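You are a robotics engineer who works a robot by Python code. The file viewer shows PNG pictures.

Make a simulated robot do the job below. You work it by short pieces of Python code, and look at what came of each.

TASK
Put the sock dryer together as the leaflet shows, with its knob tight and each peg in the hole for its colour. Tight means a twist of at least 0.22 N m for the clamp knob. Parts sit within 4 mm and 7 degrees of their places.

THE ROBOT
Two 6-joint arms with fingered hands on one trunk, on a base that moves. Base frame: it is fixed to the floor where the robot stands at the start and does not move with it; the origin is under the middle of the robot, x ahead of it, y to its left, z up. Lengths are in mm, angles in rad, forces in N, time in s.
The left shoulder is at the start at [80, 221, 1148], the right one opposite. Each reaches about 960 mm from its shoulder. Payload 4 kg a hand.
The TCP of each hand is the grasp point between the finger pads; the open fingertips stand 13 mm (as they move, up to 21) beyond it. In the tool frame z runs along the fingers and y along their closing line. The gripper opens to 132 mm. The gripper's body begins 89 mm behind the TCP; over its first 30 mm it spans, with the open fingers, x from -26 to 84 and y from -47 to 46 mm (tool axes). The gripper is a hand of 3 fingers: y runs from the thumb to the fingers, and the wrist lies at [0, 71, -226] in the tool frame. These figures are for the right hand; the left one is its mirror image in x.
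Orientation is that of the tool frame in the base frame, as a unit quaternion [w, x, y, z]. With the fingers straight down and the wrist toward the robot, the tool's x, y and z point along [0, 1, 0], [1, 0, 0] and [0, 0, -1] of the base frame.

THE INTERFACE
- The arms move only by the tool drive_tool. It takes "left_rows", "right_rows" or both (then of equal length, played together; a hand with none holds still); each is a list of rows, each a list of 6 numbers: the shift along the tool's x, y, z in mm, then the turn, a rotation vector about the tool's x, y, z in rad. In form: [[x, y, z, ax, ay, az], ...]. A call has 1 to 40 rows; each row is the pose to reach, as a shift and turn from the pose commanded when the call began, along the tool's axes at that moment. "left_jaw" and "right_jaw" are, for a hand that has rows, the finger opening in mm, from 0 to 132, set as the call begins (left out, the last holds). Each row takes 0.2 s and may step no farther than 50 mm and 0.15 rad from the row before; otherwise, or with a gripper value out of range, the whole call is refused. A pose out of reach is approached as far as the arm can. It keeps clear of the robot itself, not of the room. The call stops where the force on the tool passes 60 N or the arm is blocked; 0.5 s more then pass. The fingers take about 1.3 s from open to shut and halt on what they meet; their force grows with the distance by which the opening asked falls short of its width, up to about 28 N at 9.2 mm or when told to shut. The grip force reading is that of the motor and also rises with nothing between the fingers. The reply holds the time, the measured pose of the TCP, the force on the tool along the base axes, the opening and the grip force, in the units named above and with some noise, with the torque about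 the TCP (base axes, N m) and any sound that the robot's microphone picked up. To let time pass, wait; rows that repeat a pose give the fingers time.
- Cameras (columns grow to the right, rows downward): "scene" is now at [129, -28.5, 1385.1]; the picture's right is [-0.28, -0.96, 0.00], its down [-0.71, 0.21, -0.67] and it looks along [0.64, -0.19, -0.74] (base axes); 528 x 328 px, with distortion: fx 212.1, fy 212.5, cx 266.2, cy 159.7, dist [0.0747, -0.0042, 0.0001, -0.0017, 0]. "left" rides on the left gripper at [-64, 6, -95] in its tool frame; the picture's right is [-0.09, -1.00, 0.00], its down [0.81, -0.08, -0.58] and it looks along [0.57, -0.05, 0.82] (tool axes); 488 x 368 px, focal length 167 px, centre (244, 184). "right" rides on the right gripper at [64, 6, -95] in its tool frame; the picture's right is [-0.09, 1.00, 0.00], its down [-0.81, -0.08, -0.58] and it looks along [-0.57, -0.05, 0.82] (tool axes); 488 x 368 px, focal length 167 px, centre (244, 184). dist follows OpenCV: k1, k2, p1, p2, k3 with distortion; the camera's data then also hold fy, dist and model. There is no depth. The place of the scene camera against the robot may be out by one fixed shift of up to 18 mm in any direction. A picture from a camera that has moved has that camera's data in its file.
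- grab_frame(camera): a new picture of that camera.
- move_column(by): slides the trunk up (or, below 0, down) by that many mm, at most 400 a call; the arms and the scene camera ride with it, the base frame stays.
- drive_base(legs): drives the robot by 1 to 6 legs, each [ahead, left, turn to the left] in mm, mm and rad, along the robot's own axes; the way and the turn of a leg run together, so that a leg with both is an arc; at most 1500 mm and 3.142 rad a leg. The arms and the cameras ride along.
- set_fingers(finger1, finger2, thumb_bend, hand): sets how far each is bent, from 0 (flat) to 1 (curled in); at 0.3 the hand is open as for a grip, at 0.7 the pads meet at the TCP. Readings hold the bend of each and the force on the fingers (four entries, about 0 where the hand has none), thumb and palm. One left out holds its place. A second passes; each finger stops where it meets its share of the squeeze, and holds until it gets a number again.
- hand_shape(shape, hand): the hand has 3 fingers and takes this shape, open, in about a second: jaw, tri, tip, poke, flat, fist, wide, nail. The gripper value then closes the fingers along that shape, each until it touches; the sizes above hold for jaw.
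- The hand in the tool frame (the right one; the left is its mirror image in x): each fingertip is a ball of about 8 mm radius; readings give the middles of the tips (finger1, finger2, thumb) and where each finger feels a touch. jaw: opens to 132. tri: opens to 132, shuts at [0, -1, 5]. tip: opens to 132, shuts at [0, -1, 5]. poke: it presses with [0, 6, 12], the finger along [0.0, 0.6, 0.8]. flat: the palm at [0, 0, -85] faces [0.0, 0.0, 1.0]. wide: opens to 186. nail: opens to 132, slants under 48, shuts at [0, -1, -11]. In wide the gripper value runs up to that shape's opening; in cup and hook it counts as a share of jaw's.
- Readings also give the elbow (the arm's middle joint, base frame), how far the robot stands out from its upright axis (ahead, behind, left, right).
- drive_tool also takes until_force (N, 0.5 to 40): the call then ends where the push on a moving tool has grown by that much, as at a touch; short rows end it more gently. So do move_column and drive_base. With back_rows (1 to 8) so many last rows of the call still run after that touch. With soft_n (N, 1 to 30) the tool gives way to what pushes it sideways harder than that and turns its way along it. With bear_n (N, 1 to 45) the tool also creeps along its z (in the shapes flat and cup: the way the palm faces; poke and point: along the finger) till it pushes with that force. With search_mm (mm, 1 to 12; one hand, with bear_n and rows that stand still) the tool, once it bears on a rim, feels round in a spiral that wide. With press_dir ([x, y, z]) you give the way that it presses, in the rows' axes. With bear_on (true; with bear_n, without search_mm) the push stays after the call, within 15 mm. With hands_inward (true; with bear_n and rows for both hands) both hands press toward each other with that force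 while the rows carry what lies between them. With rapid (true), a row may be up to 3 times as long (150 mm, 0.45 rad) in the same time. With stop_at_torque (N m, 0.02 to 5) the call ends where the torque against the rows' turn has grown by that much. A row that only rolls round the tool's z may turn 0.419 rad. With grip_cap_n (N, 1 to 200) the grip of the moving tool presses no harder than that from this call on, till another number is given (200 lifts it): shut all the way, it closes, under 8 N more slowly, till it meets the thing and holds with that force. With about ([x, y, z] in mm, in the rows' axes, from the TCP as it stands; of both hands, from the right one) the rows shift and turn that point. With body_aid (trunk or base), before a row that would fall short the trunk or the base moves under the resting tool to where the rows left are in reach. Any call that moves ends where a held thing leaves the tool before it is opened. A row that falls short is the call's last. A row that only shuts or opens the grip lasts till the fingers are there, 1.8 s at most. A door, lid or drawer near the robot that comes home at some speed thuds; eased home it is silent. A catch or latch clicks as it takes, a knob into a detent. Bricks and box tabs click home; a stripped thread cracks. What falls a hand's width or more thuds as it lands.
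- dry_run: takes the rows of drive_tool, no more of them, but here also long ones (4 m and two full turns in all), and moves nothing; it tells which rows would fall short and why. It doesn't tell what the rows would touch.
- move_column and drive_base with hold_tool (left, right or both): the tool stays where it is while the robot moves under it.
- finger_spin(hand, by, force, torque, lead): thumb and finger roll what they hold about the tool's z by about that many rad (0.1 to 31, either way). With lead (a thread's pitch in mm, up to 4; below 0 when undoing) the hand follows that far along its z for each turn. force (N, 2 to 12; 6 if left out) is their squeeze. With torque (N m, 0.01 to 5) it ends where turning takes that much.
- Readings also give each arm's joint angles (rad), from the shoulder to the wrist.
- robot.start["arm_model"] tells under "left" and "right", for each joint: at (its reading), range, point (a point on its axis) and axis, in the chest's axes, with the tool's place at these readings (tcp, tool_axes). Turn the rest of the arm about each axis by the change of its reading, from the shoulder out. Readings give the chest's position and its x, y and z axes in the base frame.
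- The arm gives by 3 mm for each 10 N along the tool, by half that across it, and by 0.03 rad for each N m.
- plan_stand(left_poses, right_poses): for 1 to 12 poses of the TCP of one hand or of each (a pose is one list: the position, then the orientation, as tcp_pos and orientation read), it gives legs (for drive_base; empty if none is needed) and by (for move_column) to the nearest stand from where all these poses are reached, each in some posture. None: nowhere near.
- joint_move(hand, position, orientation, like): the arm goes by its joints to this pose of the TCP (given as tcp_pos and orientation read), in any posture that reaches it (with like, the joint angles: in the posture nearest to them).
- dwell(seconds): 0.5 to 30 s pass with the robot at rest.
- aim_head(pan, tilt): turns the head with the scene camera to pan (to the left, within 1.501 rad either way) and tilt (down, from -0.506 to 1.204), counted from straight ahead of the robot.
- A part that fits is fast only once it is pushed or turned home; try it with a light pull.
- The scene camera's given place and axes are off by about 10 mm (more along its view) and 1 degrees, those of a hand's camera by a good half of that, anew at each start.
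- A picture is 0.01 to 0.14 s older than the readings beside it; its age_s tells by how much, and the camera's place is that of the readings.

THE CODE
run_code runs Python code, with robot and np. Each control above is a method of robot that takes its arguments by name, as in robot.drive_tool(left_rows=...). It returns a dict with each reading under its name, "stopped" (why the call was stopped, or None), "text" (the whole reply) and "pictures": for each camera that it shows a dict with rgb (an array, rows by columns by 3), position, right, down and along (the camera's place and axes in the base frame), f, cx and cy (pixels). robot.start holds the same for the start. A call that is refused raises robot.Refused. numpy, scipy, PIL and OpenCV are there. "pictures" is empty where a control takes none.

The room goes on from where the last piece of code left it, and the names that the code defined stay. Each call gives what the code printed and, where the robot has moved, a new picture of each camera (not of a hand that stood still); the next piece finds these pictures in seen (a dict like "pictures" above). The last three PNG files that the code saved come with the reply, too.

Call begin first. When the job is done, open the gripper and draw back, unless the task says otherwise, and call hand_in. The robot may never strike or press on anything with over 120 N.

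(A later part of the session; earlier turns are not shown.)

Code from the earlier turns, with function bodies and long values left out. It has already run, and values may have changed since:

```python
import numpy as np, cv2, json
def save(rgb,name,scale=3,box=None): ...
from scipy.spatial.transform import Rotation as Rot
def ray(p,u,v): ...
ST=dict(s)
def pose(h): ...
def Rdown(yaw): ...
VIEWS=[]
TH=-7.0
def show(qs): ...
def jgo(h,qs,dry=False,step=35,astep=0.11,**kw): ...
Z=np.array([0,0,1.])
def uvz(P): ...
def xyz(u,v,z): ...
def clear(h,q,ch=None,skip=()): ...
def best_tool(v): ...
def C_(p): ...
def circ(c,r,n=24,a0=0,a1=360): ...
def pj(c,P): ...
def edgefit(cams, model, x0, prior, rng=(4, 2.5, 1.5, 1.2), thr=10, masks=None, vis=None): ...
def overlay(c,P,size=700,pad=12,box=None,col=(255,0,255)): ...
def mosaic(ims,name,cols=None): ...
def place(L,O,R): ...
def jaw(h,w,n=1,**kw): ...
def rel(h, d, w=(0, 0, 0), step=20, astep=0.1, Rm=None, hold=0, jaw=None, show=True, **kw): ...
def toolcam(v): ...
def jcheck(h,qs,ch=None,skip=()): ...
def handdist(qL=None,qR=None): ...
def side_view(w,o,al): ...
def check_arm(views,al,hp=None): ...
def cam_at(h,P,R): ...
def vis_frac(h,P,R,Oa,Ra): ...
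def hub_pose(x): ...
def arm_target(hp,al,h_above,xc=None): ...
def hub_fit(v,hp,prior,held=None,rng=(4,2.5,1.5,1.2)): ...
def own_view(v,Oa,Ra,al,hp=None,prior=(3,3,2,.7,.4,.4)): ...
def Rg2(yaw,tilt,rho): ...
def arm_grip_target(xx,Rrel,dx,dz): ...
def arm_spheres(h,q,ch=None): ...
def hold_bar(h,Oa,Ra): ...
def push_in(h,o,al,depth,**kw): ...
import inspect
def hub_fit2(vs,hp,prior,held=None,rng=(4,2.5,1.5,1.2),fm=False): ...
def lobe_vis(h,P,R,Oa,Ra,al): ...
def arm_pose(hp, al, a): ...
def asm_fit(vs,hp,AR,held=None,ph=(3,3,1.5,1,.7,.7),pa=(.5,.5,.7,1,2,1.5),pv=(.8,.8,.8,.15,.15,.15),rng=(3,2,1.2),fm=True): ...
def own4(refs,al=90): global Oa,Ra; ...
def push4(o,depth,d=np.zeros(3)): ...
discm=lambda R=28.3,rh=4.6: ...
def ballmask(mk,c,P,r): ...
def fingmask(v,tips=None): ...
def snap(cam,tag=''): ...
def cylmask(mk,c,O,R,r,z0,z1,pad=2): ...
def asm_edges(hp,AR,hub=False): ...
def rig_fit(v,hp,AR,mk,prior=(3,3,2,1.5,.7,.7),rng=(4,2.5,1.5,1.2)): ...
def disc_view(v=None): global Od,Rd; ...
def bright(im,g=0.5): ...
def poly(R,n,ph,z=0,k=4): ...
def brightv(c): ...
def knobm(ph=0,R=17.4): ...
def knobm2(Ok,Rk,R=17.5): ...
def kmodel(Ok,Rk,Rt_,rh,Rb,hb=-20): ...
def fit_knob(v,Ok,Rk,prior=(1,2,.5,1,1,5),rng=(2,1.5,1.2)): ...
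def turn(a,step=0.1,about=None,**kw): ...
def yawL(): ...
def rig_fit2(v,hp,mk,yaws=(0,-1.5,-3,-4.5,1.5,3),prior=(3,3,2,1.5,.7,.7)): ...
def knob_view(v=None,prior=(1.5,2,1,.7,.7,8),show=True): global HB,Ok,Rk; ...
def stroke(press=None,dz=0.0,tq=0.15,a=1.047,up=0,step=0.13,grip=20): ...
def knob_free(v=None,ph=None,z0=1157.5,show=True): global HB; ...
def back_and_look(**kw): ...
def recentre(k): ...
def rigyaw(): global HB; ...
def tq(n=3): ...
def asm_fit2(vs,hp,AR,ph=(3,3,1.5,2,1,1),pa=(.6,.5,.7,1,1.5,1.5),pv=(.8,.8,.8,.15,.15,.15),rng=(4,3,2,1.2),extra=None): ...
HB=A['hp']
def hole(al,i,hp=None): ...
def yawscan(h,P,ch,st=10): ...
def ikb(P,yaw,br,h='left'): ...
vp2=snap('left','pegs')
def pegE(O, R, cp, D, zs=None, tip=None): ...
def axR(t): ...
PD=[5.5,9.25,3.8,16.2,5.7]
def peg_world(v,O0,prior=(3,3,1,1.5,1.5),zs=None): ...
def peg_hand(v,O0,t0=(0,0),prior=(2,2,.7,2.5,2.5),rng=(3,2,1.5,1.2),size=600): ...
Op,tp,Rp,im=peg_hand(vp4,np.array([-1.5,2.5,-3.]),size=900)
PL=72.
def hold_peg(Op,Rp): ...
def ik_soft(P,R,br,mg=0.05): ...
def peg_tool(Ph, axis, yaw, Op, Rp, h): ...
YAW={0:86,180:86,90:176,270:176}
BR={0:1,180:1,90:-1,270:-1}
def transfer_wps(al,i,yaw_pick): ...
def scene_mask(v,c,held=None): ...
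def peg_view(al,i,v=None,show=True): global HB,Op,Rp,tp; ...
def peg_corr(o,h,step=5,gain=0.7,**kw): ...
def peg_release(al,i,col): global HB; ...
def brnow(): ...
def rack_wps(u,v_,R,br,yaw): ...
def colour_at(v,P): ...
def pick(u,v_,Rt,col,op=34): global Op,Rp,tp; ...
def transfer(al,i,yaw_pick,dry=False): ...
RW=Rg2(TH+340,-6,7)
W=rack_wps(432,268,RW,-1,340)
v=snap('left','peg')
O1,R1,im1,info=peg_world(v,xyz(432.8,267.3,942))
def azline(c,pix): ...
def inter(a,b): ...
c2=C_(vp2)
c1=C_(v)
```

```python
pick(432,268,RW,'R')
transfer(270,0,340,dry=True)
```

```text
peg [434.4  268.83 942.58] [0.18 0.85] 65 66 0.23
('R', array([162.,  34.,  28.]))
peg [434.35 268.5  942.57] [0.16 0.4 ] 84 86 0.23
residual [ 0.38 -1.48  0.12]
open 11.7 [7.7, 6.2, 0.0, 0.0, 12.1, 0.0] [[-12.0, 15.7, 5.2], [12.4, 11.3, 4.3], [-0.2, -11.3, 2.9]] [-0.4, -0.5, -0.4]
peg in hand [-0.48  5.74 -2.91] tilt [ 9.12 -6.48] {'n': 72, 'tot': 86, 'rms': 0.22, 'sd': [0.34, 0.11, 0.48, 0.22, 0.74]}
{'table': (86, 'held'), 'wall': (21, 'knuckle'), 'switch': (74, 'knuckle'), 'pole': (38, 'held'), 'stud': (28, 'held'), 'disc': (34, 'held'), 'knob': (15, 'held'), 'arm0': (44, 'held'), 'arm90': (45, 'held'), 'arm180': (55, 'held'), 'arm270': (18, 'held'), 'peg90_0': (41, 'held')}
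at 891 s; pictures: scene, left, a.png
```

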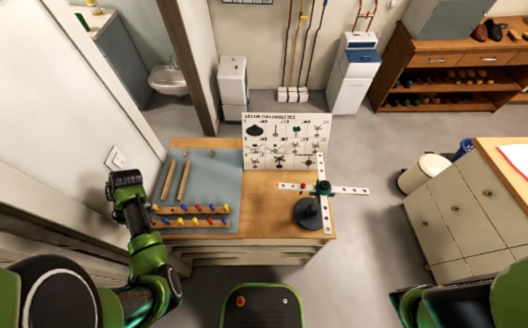

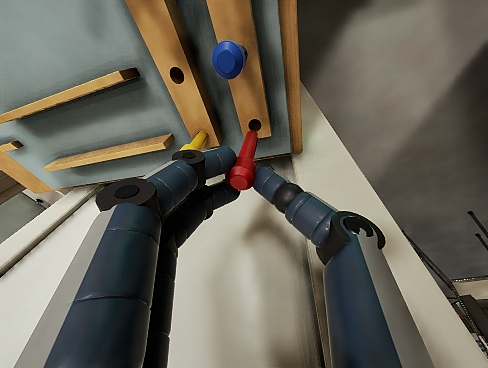

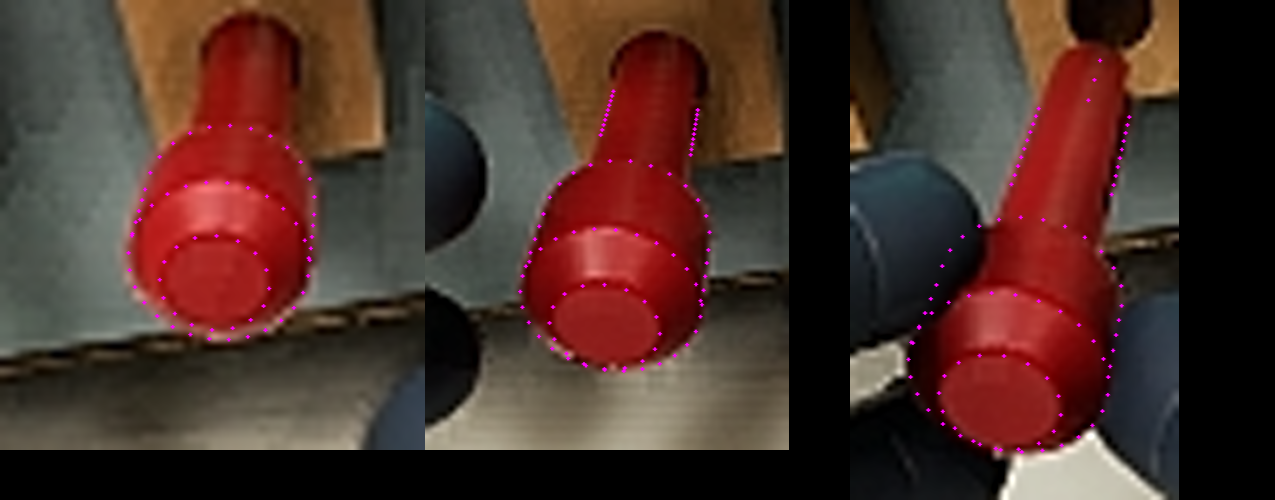

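```python
def peg_hand(v,O0,t0=(0,0),prior=(2,2,.7,2.5,2.5),rng=(3,2,1.5,1.2),size=600,tip=True):
    c=toolcam(v);RF=np.diag([1.,-1,-1]);mk=np.full((368,488),255,np.uint8)
    for t in np.array(v['tips']):
        if t[0]<-5: ballmask(mk,c,t,8.8)
    E=pegE(O0,axR(t0)@RF,c['position'],PD,(-36,-56),(-PL,4.4) if tip else None);m=lambda x,k: place(E,O0+x[:3],axR(x[3:5])@RF)
    x,info=edgefit([c],m,np.r_[0,0,0,t0],prior,rng=rng,thr=6,masks=[mk]);R=axR(x[3:5])@RF
    print('peg in hand',O0+x[:3],'tilt',x[3:],info['n'],info['rms'])
    return O0+x[:3],x[3:5],R,overlay(c,m(x,0)[0],size,8)
def peg_view(al,i,v=None,show=True,tip=True):
    global Op,tp,Rp,HB
    v=v or snap('left','pegins');Op,tp,Rp,im=peg_hand(v,Op,tp,prior=(1.5,2,.5,2,1),size=500,tip=tip,rng=(2.5,1.5,1.2))
    Pm,Rm=best_tool(v);Ow,Rw=Pm+Rm@Op,Rm@Rp;c=C_(v);mk=scene_mask(v,c,(Ow,Rw))
    x,im2=rig_fit2(v,HB,mk,yaws=(0,-2,2),prior=(3,3,1.2,1.5,.5,.5));HB=np.r_[x[:2],1111,x[3:]]
    Ph,Rh=hole(al,i,x);tp_=Ow-Rw[:,2]*PL;e=tp_-Ph
    print('tip-hole uvz',uvz(e),'tilt',uvz(Rw[:,2]-Rh[:,2])*57.3)
    Pd=np.vstack([circ((0,0,0),6.7,24)[0]@Rh.T+Ph,circ((0,0,-PL),4.5,12)[0]@Rw.T+Ow])
    ims=[im,overlay(c,Pd,500,25),cv2.resize(im2,None,fx=.6,fy=.6)]
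    if show:mosaic(ims,'a.png')
    return dict(Pm=Pm,Rm=Rm,Ow=Ow,Rw=Rw,e=e,Rh=Rh,Ph=Ph,v=v,tip=tp_,ims=ims)
Op,tp,Rp,im=peg_hand(VIEWS[-1],Op,tp,prior=(1.5,2,.5,2,1.5));hold_peg(Op,Rp);mosaic([im],'b.png')
def transfer_wps(al,i,yaw_pick):
    Ph,Rh=hole(al,i);P,R=peg_tool(Ph,Rh[:,2],YAW[al],Op,Rp,22);br=BR[al]
    p0=uvz(pose('left')[0]);ym=235 if br<0 else 125;ye=200 if br<0 else 105
    W=[]
    if p0[1]>120:W.append(ik_soft(xyz(p0[0]+15,p0[1]-70,1070),(yaw_pick+ym)/2+(10 if br<0 else 0),br))
    W+=[ik_soft(xyz(520,min(p0[1]-20,20),1150),ym,br),ik_soft(xyz(520,-170,1255),ye,br),ik_soft(P+Z*42,R,br),ik_soft(P,R,br,0.01)]
    return W,P,R
transfer(270,0,340)
o=peg_view(270,0)
```

```text
peg in hand [-0.59  5.73 -2.94] tilt [ 8.92 -5.15] 78 0.22
{'table': (86, 'held'), 'wall': (21, 'knuckle'), 'switch': (74, 'knuckle'), 'pole': (38, 'held'), 'stud': (39, 'held'), 'disc': (40, 'held'), 'knob': (27, 'held'), 'arm0': (50, 'held'), 'arm90': (57, 'held'), 'arm180': (59, 'held'), 'arm270': (18, 'held'), 'peg90_0': (51, 'held')}
n 38 min [ 423. -545. 1018.] max [ 523.  210. 1255.] end [ 423. -545. 1212.]
l t 900.1 uvz [484.7, -488.3, 1212.3] F [0.4, 0.1, 0.9] T [-0.02, 0.03, -0.03] open 10.7 gf 13.8 ff [10.8, 6.1, 0.0, 0.1, 13.1, 0.0] J [-0.95, 0.71, 1.35, -0.36, -1.62, -2.33]
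peg in hand [-0.12  5.13 -3.13] tilt [ 6.78 -5.96] 79 0.2
rig [ 485.77 -413.74 1111.43   -3.72    0.16    0.15] 301 0.18
tip-hole uvz [-3.2   0.7  22.42] tilt [ 1.4  -0.67 -0.03]
at 901 s; pictures: scene, left, b.png, a.png
```

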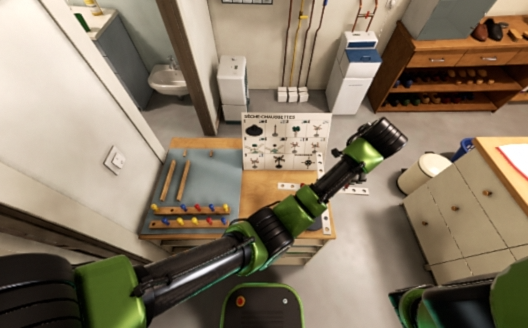

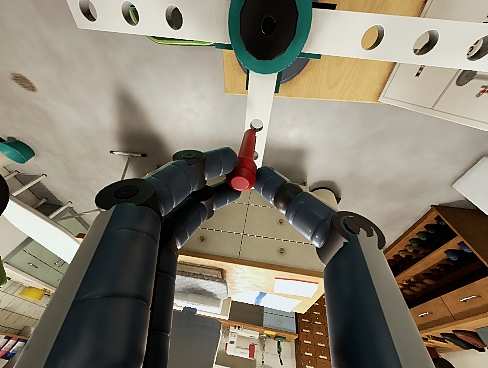

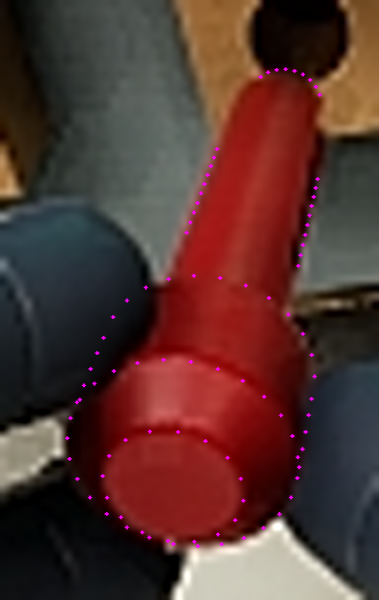

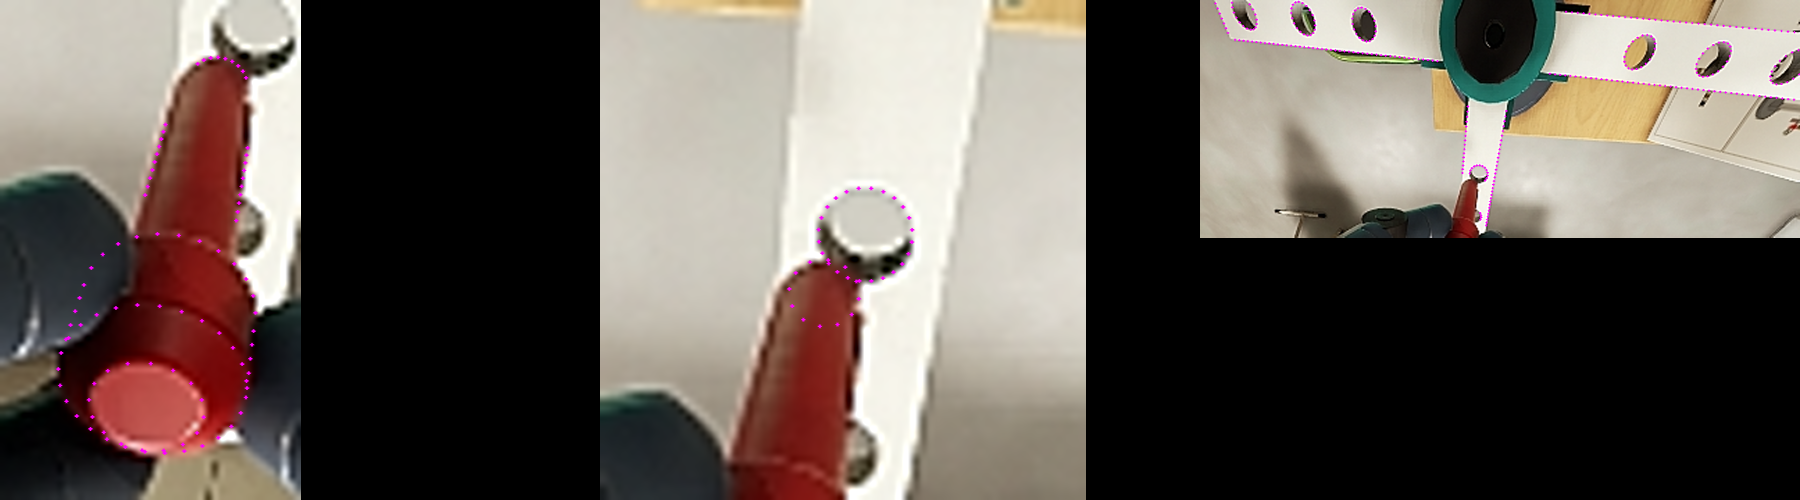

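```python
def insert(al,i,col,o):
    r=peg_corr(o,5,until_force=2,show=False);assert not r['stopped']
    o=peg_view(al,i,show=False);n=0
    while np.hypot(*o['e'][:2])>0.7 and n<3:
        r=peg_corr(o,4,gain=0.5 if n==0 else 0,show=False);o=peg_view(al,i,show=False);n+=1
    ims=o['ims'][:2];mosaic(o['ims'],'a.png')
    assert np.hypot(*o['e'][:2])<1.2
    t0=tp.copy();r=rel('left',-o['Rh'][:,2]*(12+o['e'][2]),step=1.5,until_force=2,show=False)
    o=peg_view(al,i,show=False,tip=False);ims.append(o['ims'][1]);mosaic(ims,'a.png')
    assert not r['stopped'] and o['e'][2]<-9 and np.linalg.norm(tp-t0)<3,'not in'
    r=rel('left',-o['Rh'][:,2]*(53.3+o['e'][2]),step=3,until_force=2.5)
    assert not r['stopped']
    ims.append(peg_release(al,i,col));mosaic(ims,'a.png')
insert(270,0,'R',o)
```

```text
peg in hand [-0.16  5.06 -3.23] tilt [ 6.67 -5.93] 79 0.2
rig [ 485.89 -414.3  1111.3    -3.74    0.2     0.14] 257 0.19
tip-hole uvz [0.08 0.95 5.78] tilt [ 0.68 -0.24 -0.01]
peg in hand [-0.2   5.07 -3.32] tilt [ 6.64 -5.92] 79 0.2
rig [ 485.9  -413.42 1112.14   -3.75    0.29    0.21] 250 0.2
tip-hole uvz [-0.   -0.17  4.98] tilt [ 0.27 -0.27 -0.  ]
peg in hand [-0.21  5.06 -3.39] tilt [ 6.49 -6.01] 69 0.2
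rig [ 486.23 -413.61 1111.55   -3.74    0.38    0.13] 234 0.21
tip-hole uvz [ -0.46   0.55 -12.48] tilt [ 0.47 -0.21 -0.  ]
l t 909.9 uvz [486.0, -489.7, 1137.7] F [0.2, 0.2, -0.3] T [0.0, 0.01, 0.02] open 10.8 gf 13.6 ff [10.8, 6.2, 0.0, 0.0, 12.9, 0.0] J [-0.96, 0.63, 1.25, -0.38, -1.44, -2.26]
rig [ 485.63 -414.28 1111.75   -3.72    0.22    0.19] 305 0.2
peg [ 481.03 -488.65 1138.05] [ 1.31 -0.73] 65 66 0.19
top over hole (out,side,up) [ 0.37 -0.02 16.12]
at 913 s; pictures: scene, left, a.png
```

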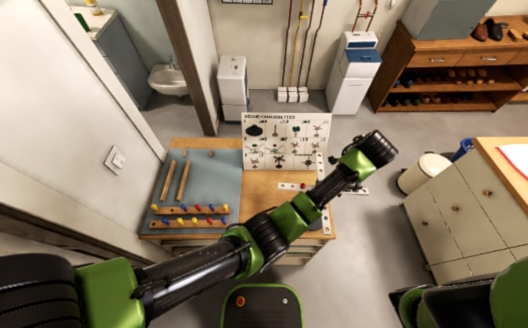

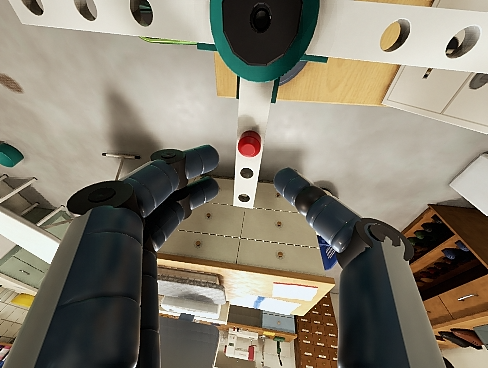

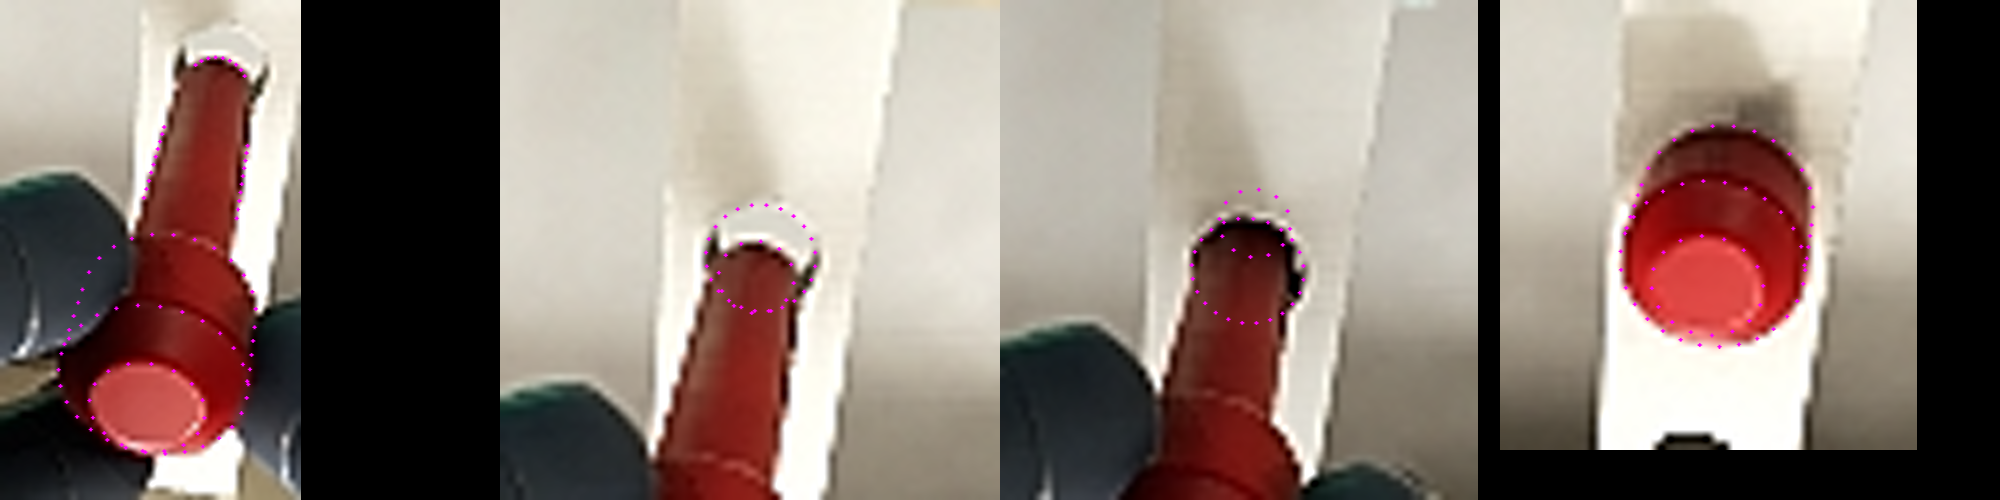

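```python
RP=Rdown(TH+135)
W=rack_wps(492,88,RP,1,135);print(show(W));path,qq=jgo('left',W,dry=True);print(jcheck('left',W))
for p,R in path[::4]: print(uvz(p).round(0),R[:,2].round(2))
```

```text
[[-0.95, 0.69, 1.36, -0.37, -1.59, -2.32], [-0.55, 0.29, 2.08, -0.55, -1.84, -2.54], [-0.29, 0.05, 2.24, -0.71, -1.93, -2.28], [0.06, 0.02, 2.28, 0.61, -1.83, 2.42], [0.16, 0.07, 2.02, 0.63, -1.71, 2.23], [0.34, -0.06, 1.76, 0.63, -1.39, 2.0]]
n 65 min [ 423. -544.  982.] max [ 600.   27. 1243.] end [499.  27. 982.]
{'table': (96, 'tip'), 'pegs': (14, 'tip'), 'pole': (66, 'tip'), 'stud': (37, 'tip'), 'disc': (47, 'tip'), 'knob': (30, 'tip'), 'arm0': (56, 'tip'), 'arm90': (62, 'tip'), 'arm180': (62, 'tip'), 'arm270': (55, 'tip'), 'peg90_0': (48, 'tip'), 'peg270_0': (42, 'tip')}
[ 486. -489. 1205.] [-0.14 -0.07 -0.99]
[ 532. -355. 1209.] [-0.07 -0.05 -1.  ]
[ 531. -214. 1220.] [-0.01 -0.01 -1.  ]
[ 508. -113. 1206.] [-0.01 -0.   -1.  ]
[ 470.  -20. 1180.] [-0. -0. -1.]
[ 508.  -51. 1182.] [ 0.21 -0.25 -0.94]
[ 545.  -67. 1198.] [ 0.45 -0.4  -0.8 ]
[ 577.  -65. 1219.] [ 0.66 -0.41 -0.63]
[ 598.  -47. 1236.] [ 0.81 -0.3  -0.49]
[ 606.  -19. 1243.] [ 0.89 -0.11 -0.44]
[ 599.    8. 1236.] [ 0.87  0.09 -0.49]
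[ 577.   27. 1219.] [ 0.74  0.24 -0.63]
[ 545.   29. 1198.] [ 0.53  0.28 -0.8 ]
[ 507.   12. 1182.] [ 0.27  0.2  -0.94]
[ 470.  -20. 1180.] [ 0.  0. -1.]
[ 519.   36. 1089.] [ 0.   -0.01 -1.  ]
[492.  88. 982.] [-0. -0. -1.]
at 913 s; pictures: none, as the robot has not moved
```

```python
jgo('left',W)
pick(492,88,RP,'R')
transfer(0,0,135,dry=True)
```

```text
n 65 min [ 423. -544.  982.] max [ 600.   27. 1243.] end [499.  27. 982.]
l t 928.3 uvz [492.1, 88.3, 982.1] F [-0.2, 0.1, 0.6] T [0.01, 0.0, 0.0] open 37.2 gf 0.1 ff [0.1, 0.1, 0.1, 0.1, 0.0, 0.0] J [0.33, -0.07, 1.76, 0.62, -1.39, 2.01]
peg [491.19  88.87 942.24] [ 1.16 -0.37] 65 66 0.23
('R', array([116.,  21.,  15.]))
peg [492.21  89.16 942.7 ] [ 0.3  -0.26] 86 86 0.22
residual [-0.42  0.44  0.77]
open 13.2 [6.2, 6.0, 0.0, 0.0, 11.6, 0.0] [[-12.0, 14.0, 5.0], [12.4, 13.3, 5.1], [0.4, -11.9, 2.4]] [-0.3, 0.5, -0.1]
peg in hand [ 0.54  3.87 -2.86] tilt [ 0.91 -1.27] 69 0.23
{'table': (85, 'held'), 'pole': (36, 'held'), 'stud': (59, 'held'), 'disc': (39, 'held'), 'knob': (46, 'held'), 'arm0': (17, 'held'), 'arm90': (49, 'held'), 'arm180': (83, 'held'), 'arm270': (58, 'held'), 'peg90_0': (75, 'held'), 'peg270_0': (83, 'held')}
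at 938 s; pictures: scene, left, a.png
```

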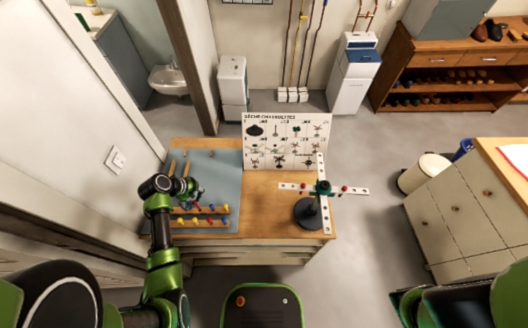

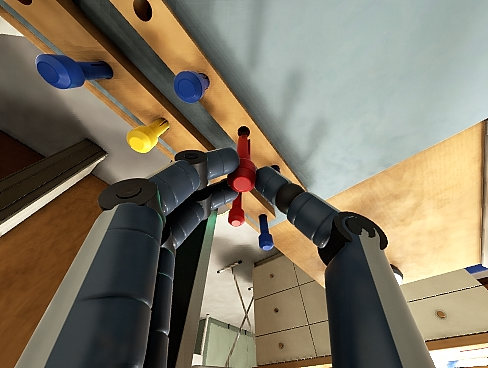

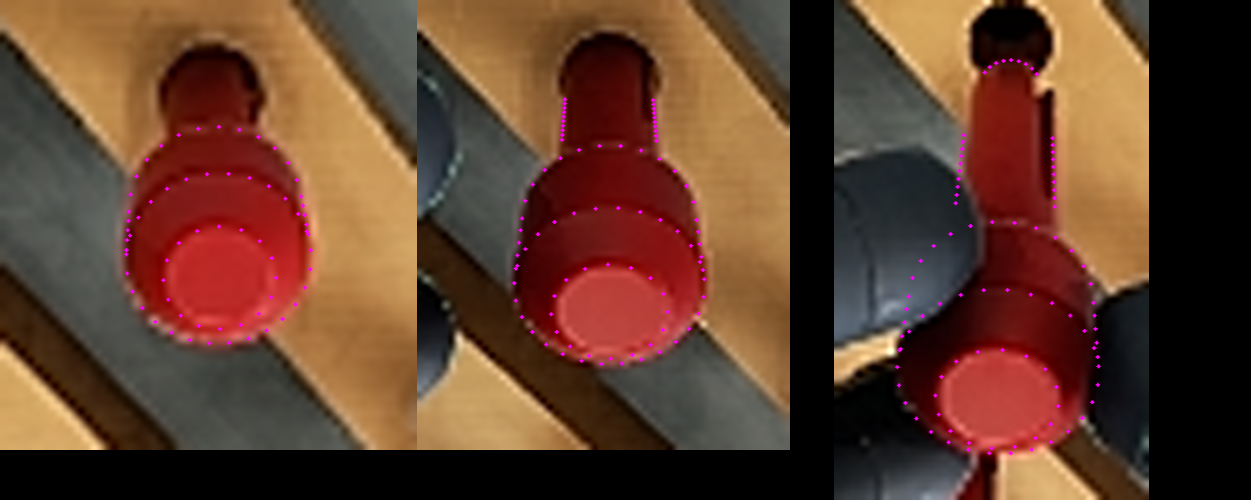

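```python
transfer(0,0,135)
o=peg_view(0,0)
```

```text
{'table': (85, 'held'), 'pole': (36, 'held'), 'stud': (59, 'held'), 'disc': (39, 'held'), 'knob': (46, 'held'), 'arm0': (17, 'held'), 'arm90': (49, 'held'), 'arm180': (83, 'held'), 'arm270': (58, 'held'), 'peg90_0': (75, 'held'), 'peg270_0': (83, 'held')}
n 23 min [ 495. -489. 1018.] max [ 523.   27. 1255.] end [ 504. -489. 1212.]
l t 943.4 uvz [558.1, -423.9, 1213.7] F [0.5, -0.5, -0.4] T [0.05, 0.0, 0.0] open 12.4 gf 14.5 ff [8.1, 7.1, 0.0, 0.0, 11.0, 0.0] J [-0.68, 0.71, 1.33, 0.56, -1.61, 2.34]
peg in hand [ 0.21  4.05 -2.86] tilt [ 0.72 -0.81] 68 0.22
rig [ 486.2  -412.96 1110.93   -3.66    0.2     0.22] 344 0.18
tip-hole uvz [-1.92 -1.31 23.5 ] tilt [ 0.55  0.05 -0.  ]
at 944 s; pictures: scene, left, a.png
```

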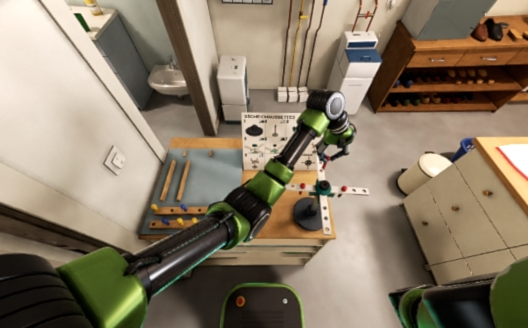

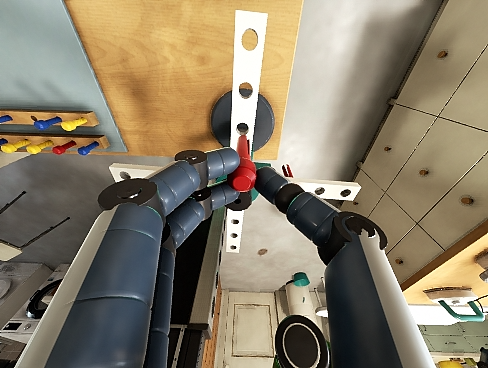

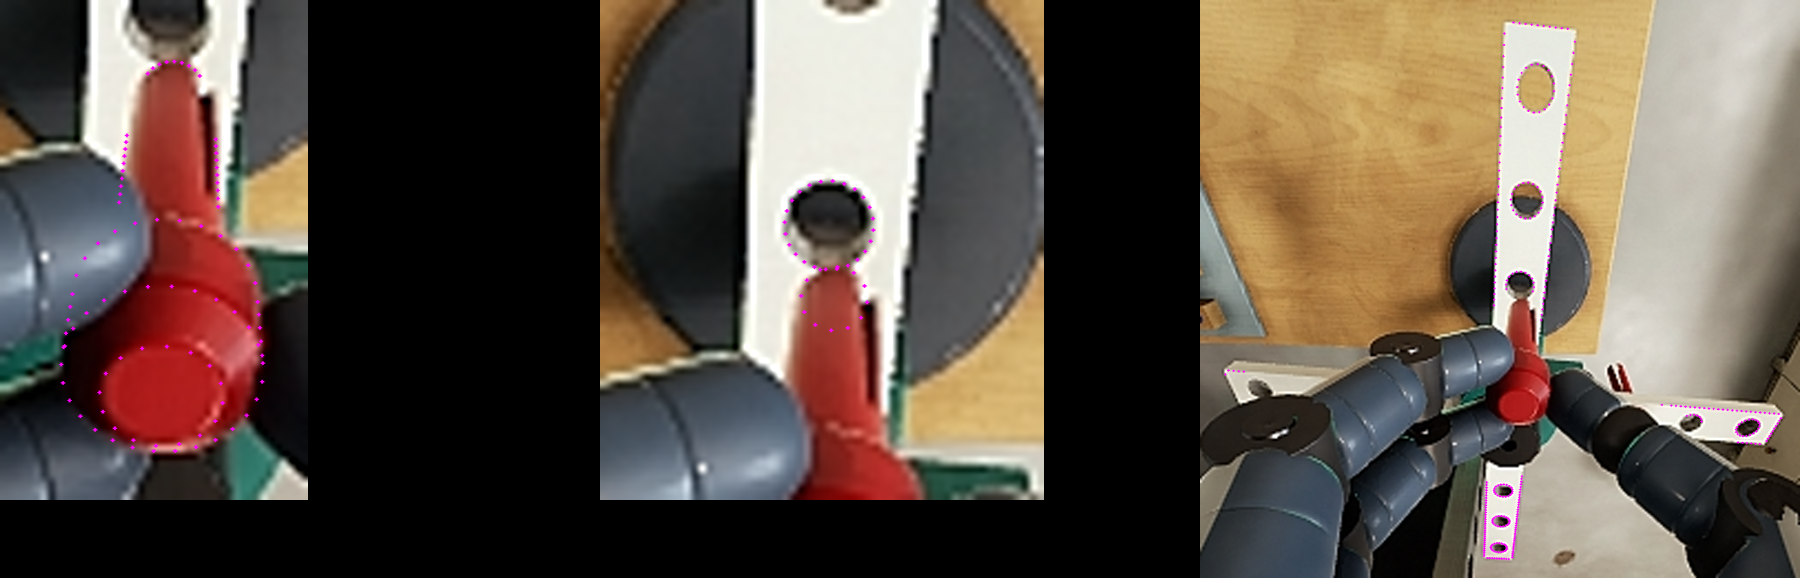

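```python
insert(0,0,'R',o)
```

```text
peg in hand [ 0.21  3.95 -2.77] tilt [ 0.46 -0.89] 67 0.22
rig [ 486.74 -412.43 1110.67   -3.74    0.25    0.29] 300 0.18
tip-hole uvz [-0.06 -0.09  5.55] tilt [-0.03 -0.25 -0.  ]
peg in hand [ 0.37  3.99 -2.66] tilt [ 1.14 -1.27] 58 0.21
rig [ 486.37 -412.01 1110.58   -3.74    0.23    0.25] 259 0.18
tip-hole uvz [  0.8   -0.3  -12.73] tilt [-0.3  0.5  0. ]
l t 952.3 uvz [561.1, -421.3, 1136.8] F [-0.7, 0.5, -0.4] T [0.01, -0.01, 0.0] open 11.6 gf 13.9 ff [9.0, 6.7, 0.1, 0.1, 11.0, 0.0] J [-0.68, 0.65, 1.21, 0.56, -1.46, 2.23]
rig [ 486.53 -412.95 1110.68   -4.02    0.56    0.25] 275 0.19
peg [ 560.62 -418.68 1136.74] [ 0.75 -1.9 ] 64 66 0.23
top over hole (out,side,up) [ 0.08 -0.36 16.64]
at 955 s; pictures: scene, left, a.png
```

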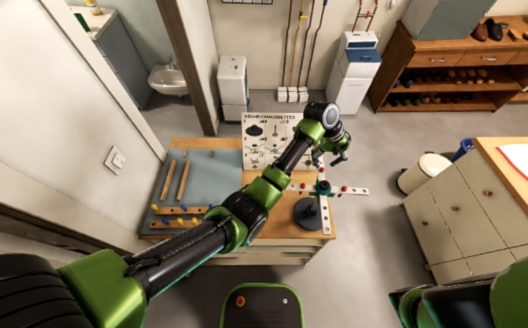

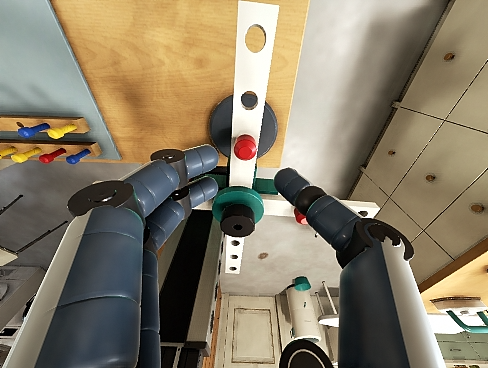

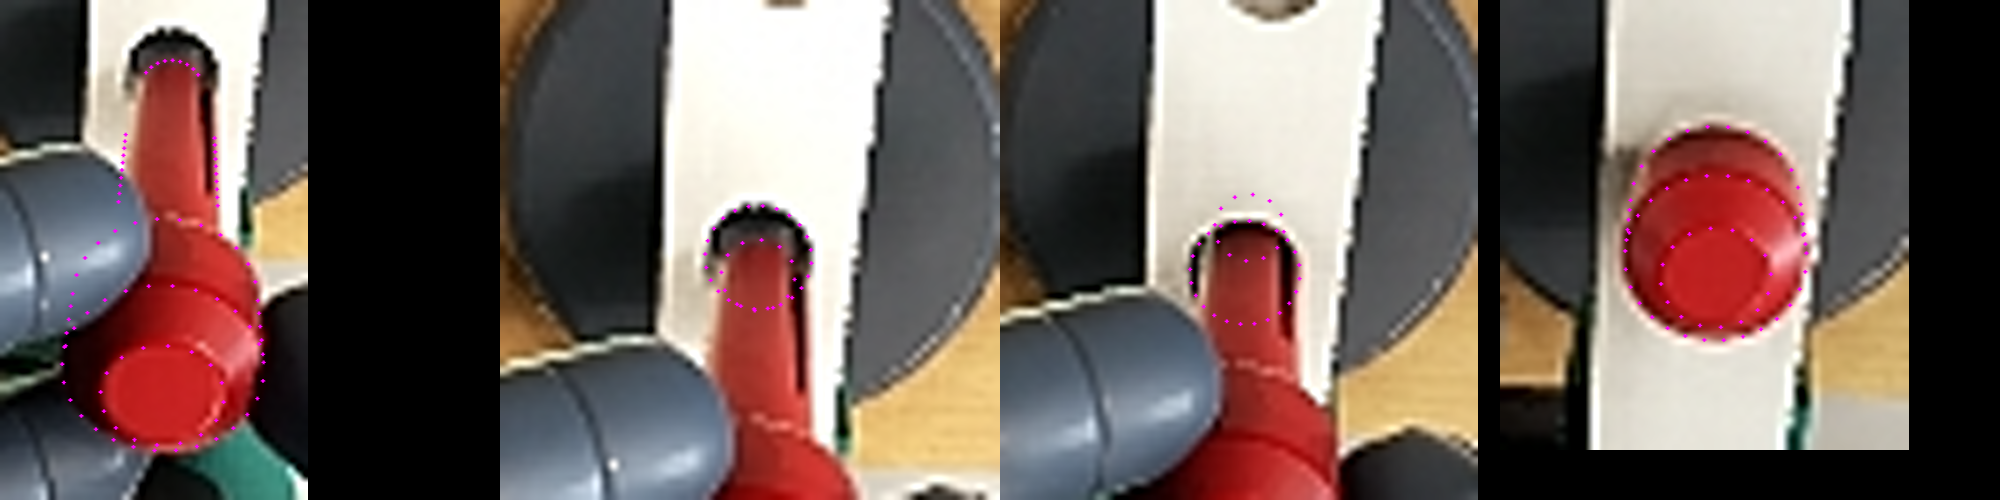

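```python
def fetch(u,v_,yaw,br,col,R=None):
    R=Rdown(TH+yaw) if R is None else R
    W=rack_wps(u,v_,R,br,yaw);ck=jcheck('left',W);print(ck);assert min(v[0] for v in ck.values())>8
    jgo('left',W);pick(u,v_,R,col)
fetch(432,28,120,1,'R')
import shutil;shutil.copy('a.png','b.png')
transfer(180,0,120);print(handdist())
o=peg_view(180,0)
```

```text
{'table': (96, 'tip'), 'pegs': (14, 'tip'), 'pole': (70, 'tip'), 'stud': (68, 'tip'), 'disc': (59, 'tip'), 'knob': (50, 'tip'), 'arm0': (57, 'tip'), 'arm90': (72, 'tip'), 'arm180': (96, 'tip'), 'arm270': (76, 'tip'), 'peg90_0': (72, 'tip'), 'peg270_0': (76, 'tip'), 'peg0_0': (43, 'tip')}
n 21 min [ 432. -486.  982.] max [ 523.  -25. 1225.] end [432. -25. 982.]
l t 960.7 uvz [432.1, 26.9, 984.8] F [-0.2, -0.1, 0.0] T [0.0, -0.03, -0.01] open 36.4 gf 0.0 ff [0.0, 0.0, 0.0, 0.1, 0.1, 0.0] J [0.22, -0.22, 1.92, 0.66, -1.48, 1.88]
peg [431.1   28.67 941.6 ] [ 0.96 -0.8 ] 65 66 0.23
('R', array([114.,  19.,  12.]))
peg [431.93  29.36 942.27] [ 0.13 -0.8 ] 83 86 0.2
residual [-0.22  0.06  1.14]
open 12.4 [6.5, 5.8, 0.0, 0.0, 12.0, 0.1] [[-11.5, 12.2, 5.2], [11.4, 10.2, 5.5], [-1.1, -13.9, 2.3]] [0.3, 0.6, 1.1]
peg in hand [ 0.19  2.84 -2.89] tilt [ 1.28 -1.97] 71 0.23
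{'table': (86, 'held'), 'pole': (38, 'held'), 'stud': (62, 'held'), 'disc': (39, 'held'), 'knob': (44, 'held'), 'arm0': (84, 'held'), 'arm90': (58, 'held'), 'arm180': (17, 'held'), 'arm270': (50, 'held'), 'peg90_0': (47, 'held'), 'peg270_0': (84, 'held'), 'peg0_0': (116, 'held')}
n 23 min [ 359. -460. 1018.] max [ 521.  -26. 1255.] end [ 359. -460. 1212.]
l t 975.5 uvz [408.6, -411.6, 1213.2] F [0.0, 0.1, 0.4] T [0.01, 0.0, 0.02] open 11.5 gf 13.9 ff [7.9, 6.2, 0.0, 0.0, 11.0, 0.0] J [-0.87, 0.45, 1.8, 0.47, -1.74, 2.58]
(192, 'knuckle', 'elbow')
peg in hand [-0.18  2.32 -2.87] tilt [ 1.24 -2.14] 71 0.22
rig [ 486.7  -412.15 1110.99   -3.8     0.12    0.56] 279 0.17
tip-hole uvz [-2.29 -1.18 22.32] tilt [-0.57 -0.41 -0.  ]
at 976 s; pictures: scene, left, b.png, a.png
```

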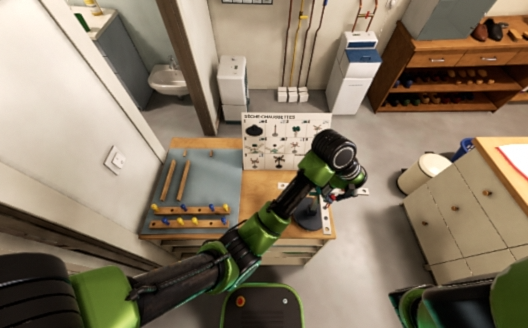

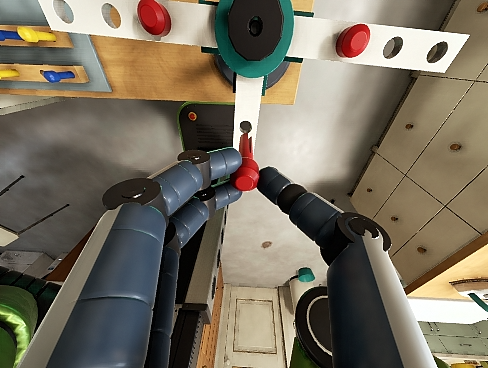

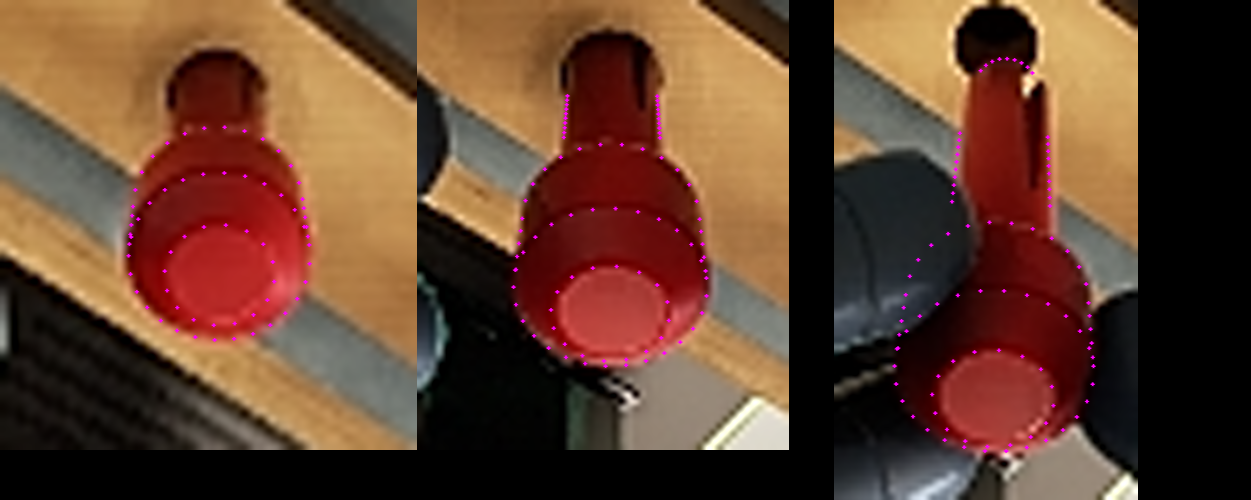

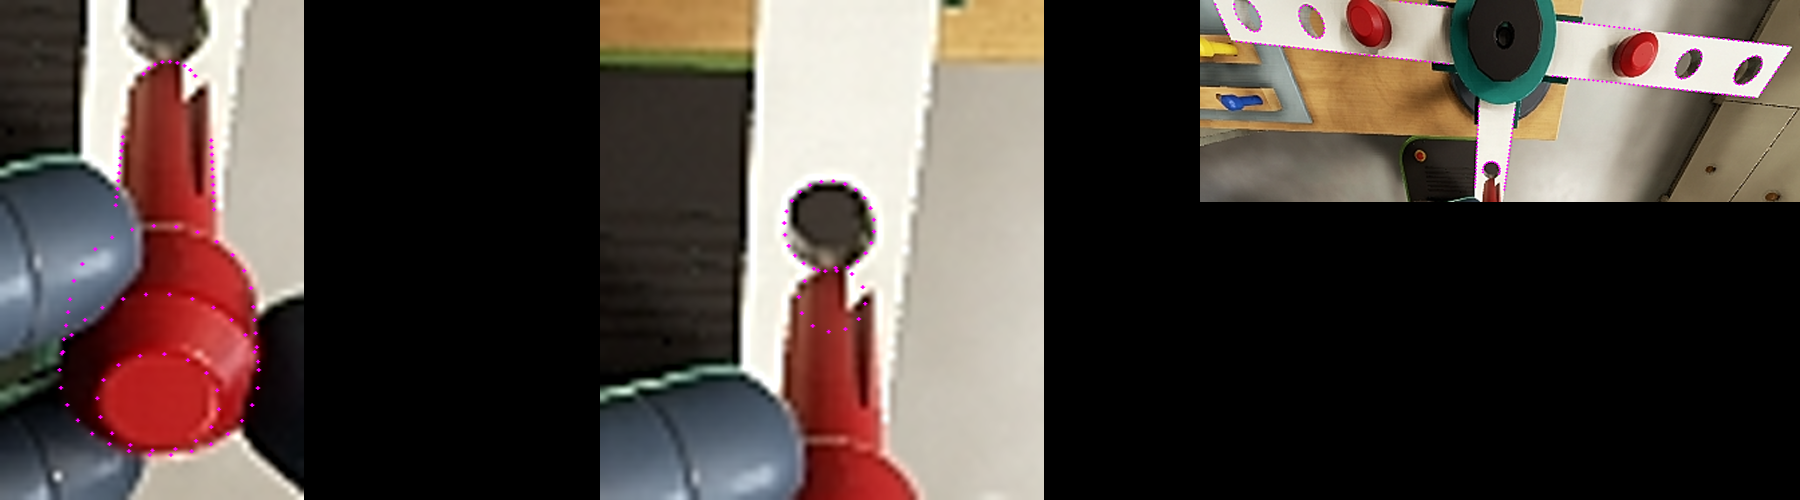

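```python
src=inspect.getsource(peg_hand).replace('(-PL,4.4)','(-PL,4.85)');exec(src)
o=peg_view(180,0,o['v'],show=False)
insert(180,0,'R',o)
```

```text
peg in hand [-0.15  2.31 -2.8 ] tilt [ 1.31 -1.83] 71 0.23
rig [ 486.69 -412.14 1110.99   -3.8     0.13    0.73] 283 0.17
tip-hole uvz [-2.73 -1.26 22.04] tilt [-0.42 -0.36 -0.  ]
peg in hand [-0.18  2.36 -2.89] tilt [ 1.34 -2.69] 67 0.21
rig [ 487.05 -412.87 1110.75   -3.77    0.22    0.45] 263 0.19
tip-hole uvz [ 1.7  -0.68  4.88] tilt [-0.83 -0.06 -0.  ]
peg in hand [-0.15  2.33 -2.81] tilt [ 1.54 -1.97] 67 0.22
rig [ 487.14 -413.34 1110.73   -3.87    0.16    0.36] 255 0.18
tip-hole uvz [-1.54  0.43  4.29] tilt [ 0.59  0.01 -0.  ]
peg in hand [-0.25  2.4  -2.96] tilt [ 1.48 -2.53] 68 0.22
rig [ 486.78 -412.62 1110.56   -3.85    0.2     0.49] 261 0.18
tip-hole uvz [1.5  0.05 3.81] tilt [-0.09  0.03  0.  ]
peg in hand [-0.24  2.38 -2.92] tilt [ 1.57 -1.98] 69 0.21
rig [ 487.16 -412.38 1111.     -3.79    0.23    0.5 ] 256 0.19
tip-hole uvz [-0.97 -0.21  3.82] tilt [ 0.41  0.07 -0.  ]
peg in hand [ 0.03  2.   -2.84] tilt [-0.24 -2.24] 62 0.23
rig [ 486.94 -412.45 1110.89   -3.91    0.21    0.4 ] 227 0.19
tip-hole uvz [ -0.32   1.45 -11.63] tilt [ 0.1  -1.73 -0.05]
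l t 988.1 uvz [413.0, -409.3, 1136.3] F [0.2, 0.4, 0.5] T [-0.04, 0.0, -0.04] open 11.5 gf 13.6 ff [9.1, 6.4, 0.0, 0.0, 11.8, 0.1] J [-0.85, 0.36, 1.69, 0.48, -1.57, 2.48]
rig [ 487.17 -413.03 1110.32   -3.83    0.21    0.43] 295 0.2
peg [ 412.97 -408.98 1137.37] [ 1.08 -1.37] 62 66 0.2
top over hole (out,side,up) [ 0.35  0.46 16.87]
at 991 s; pictures: scene, left, a.png
```

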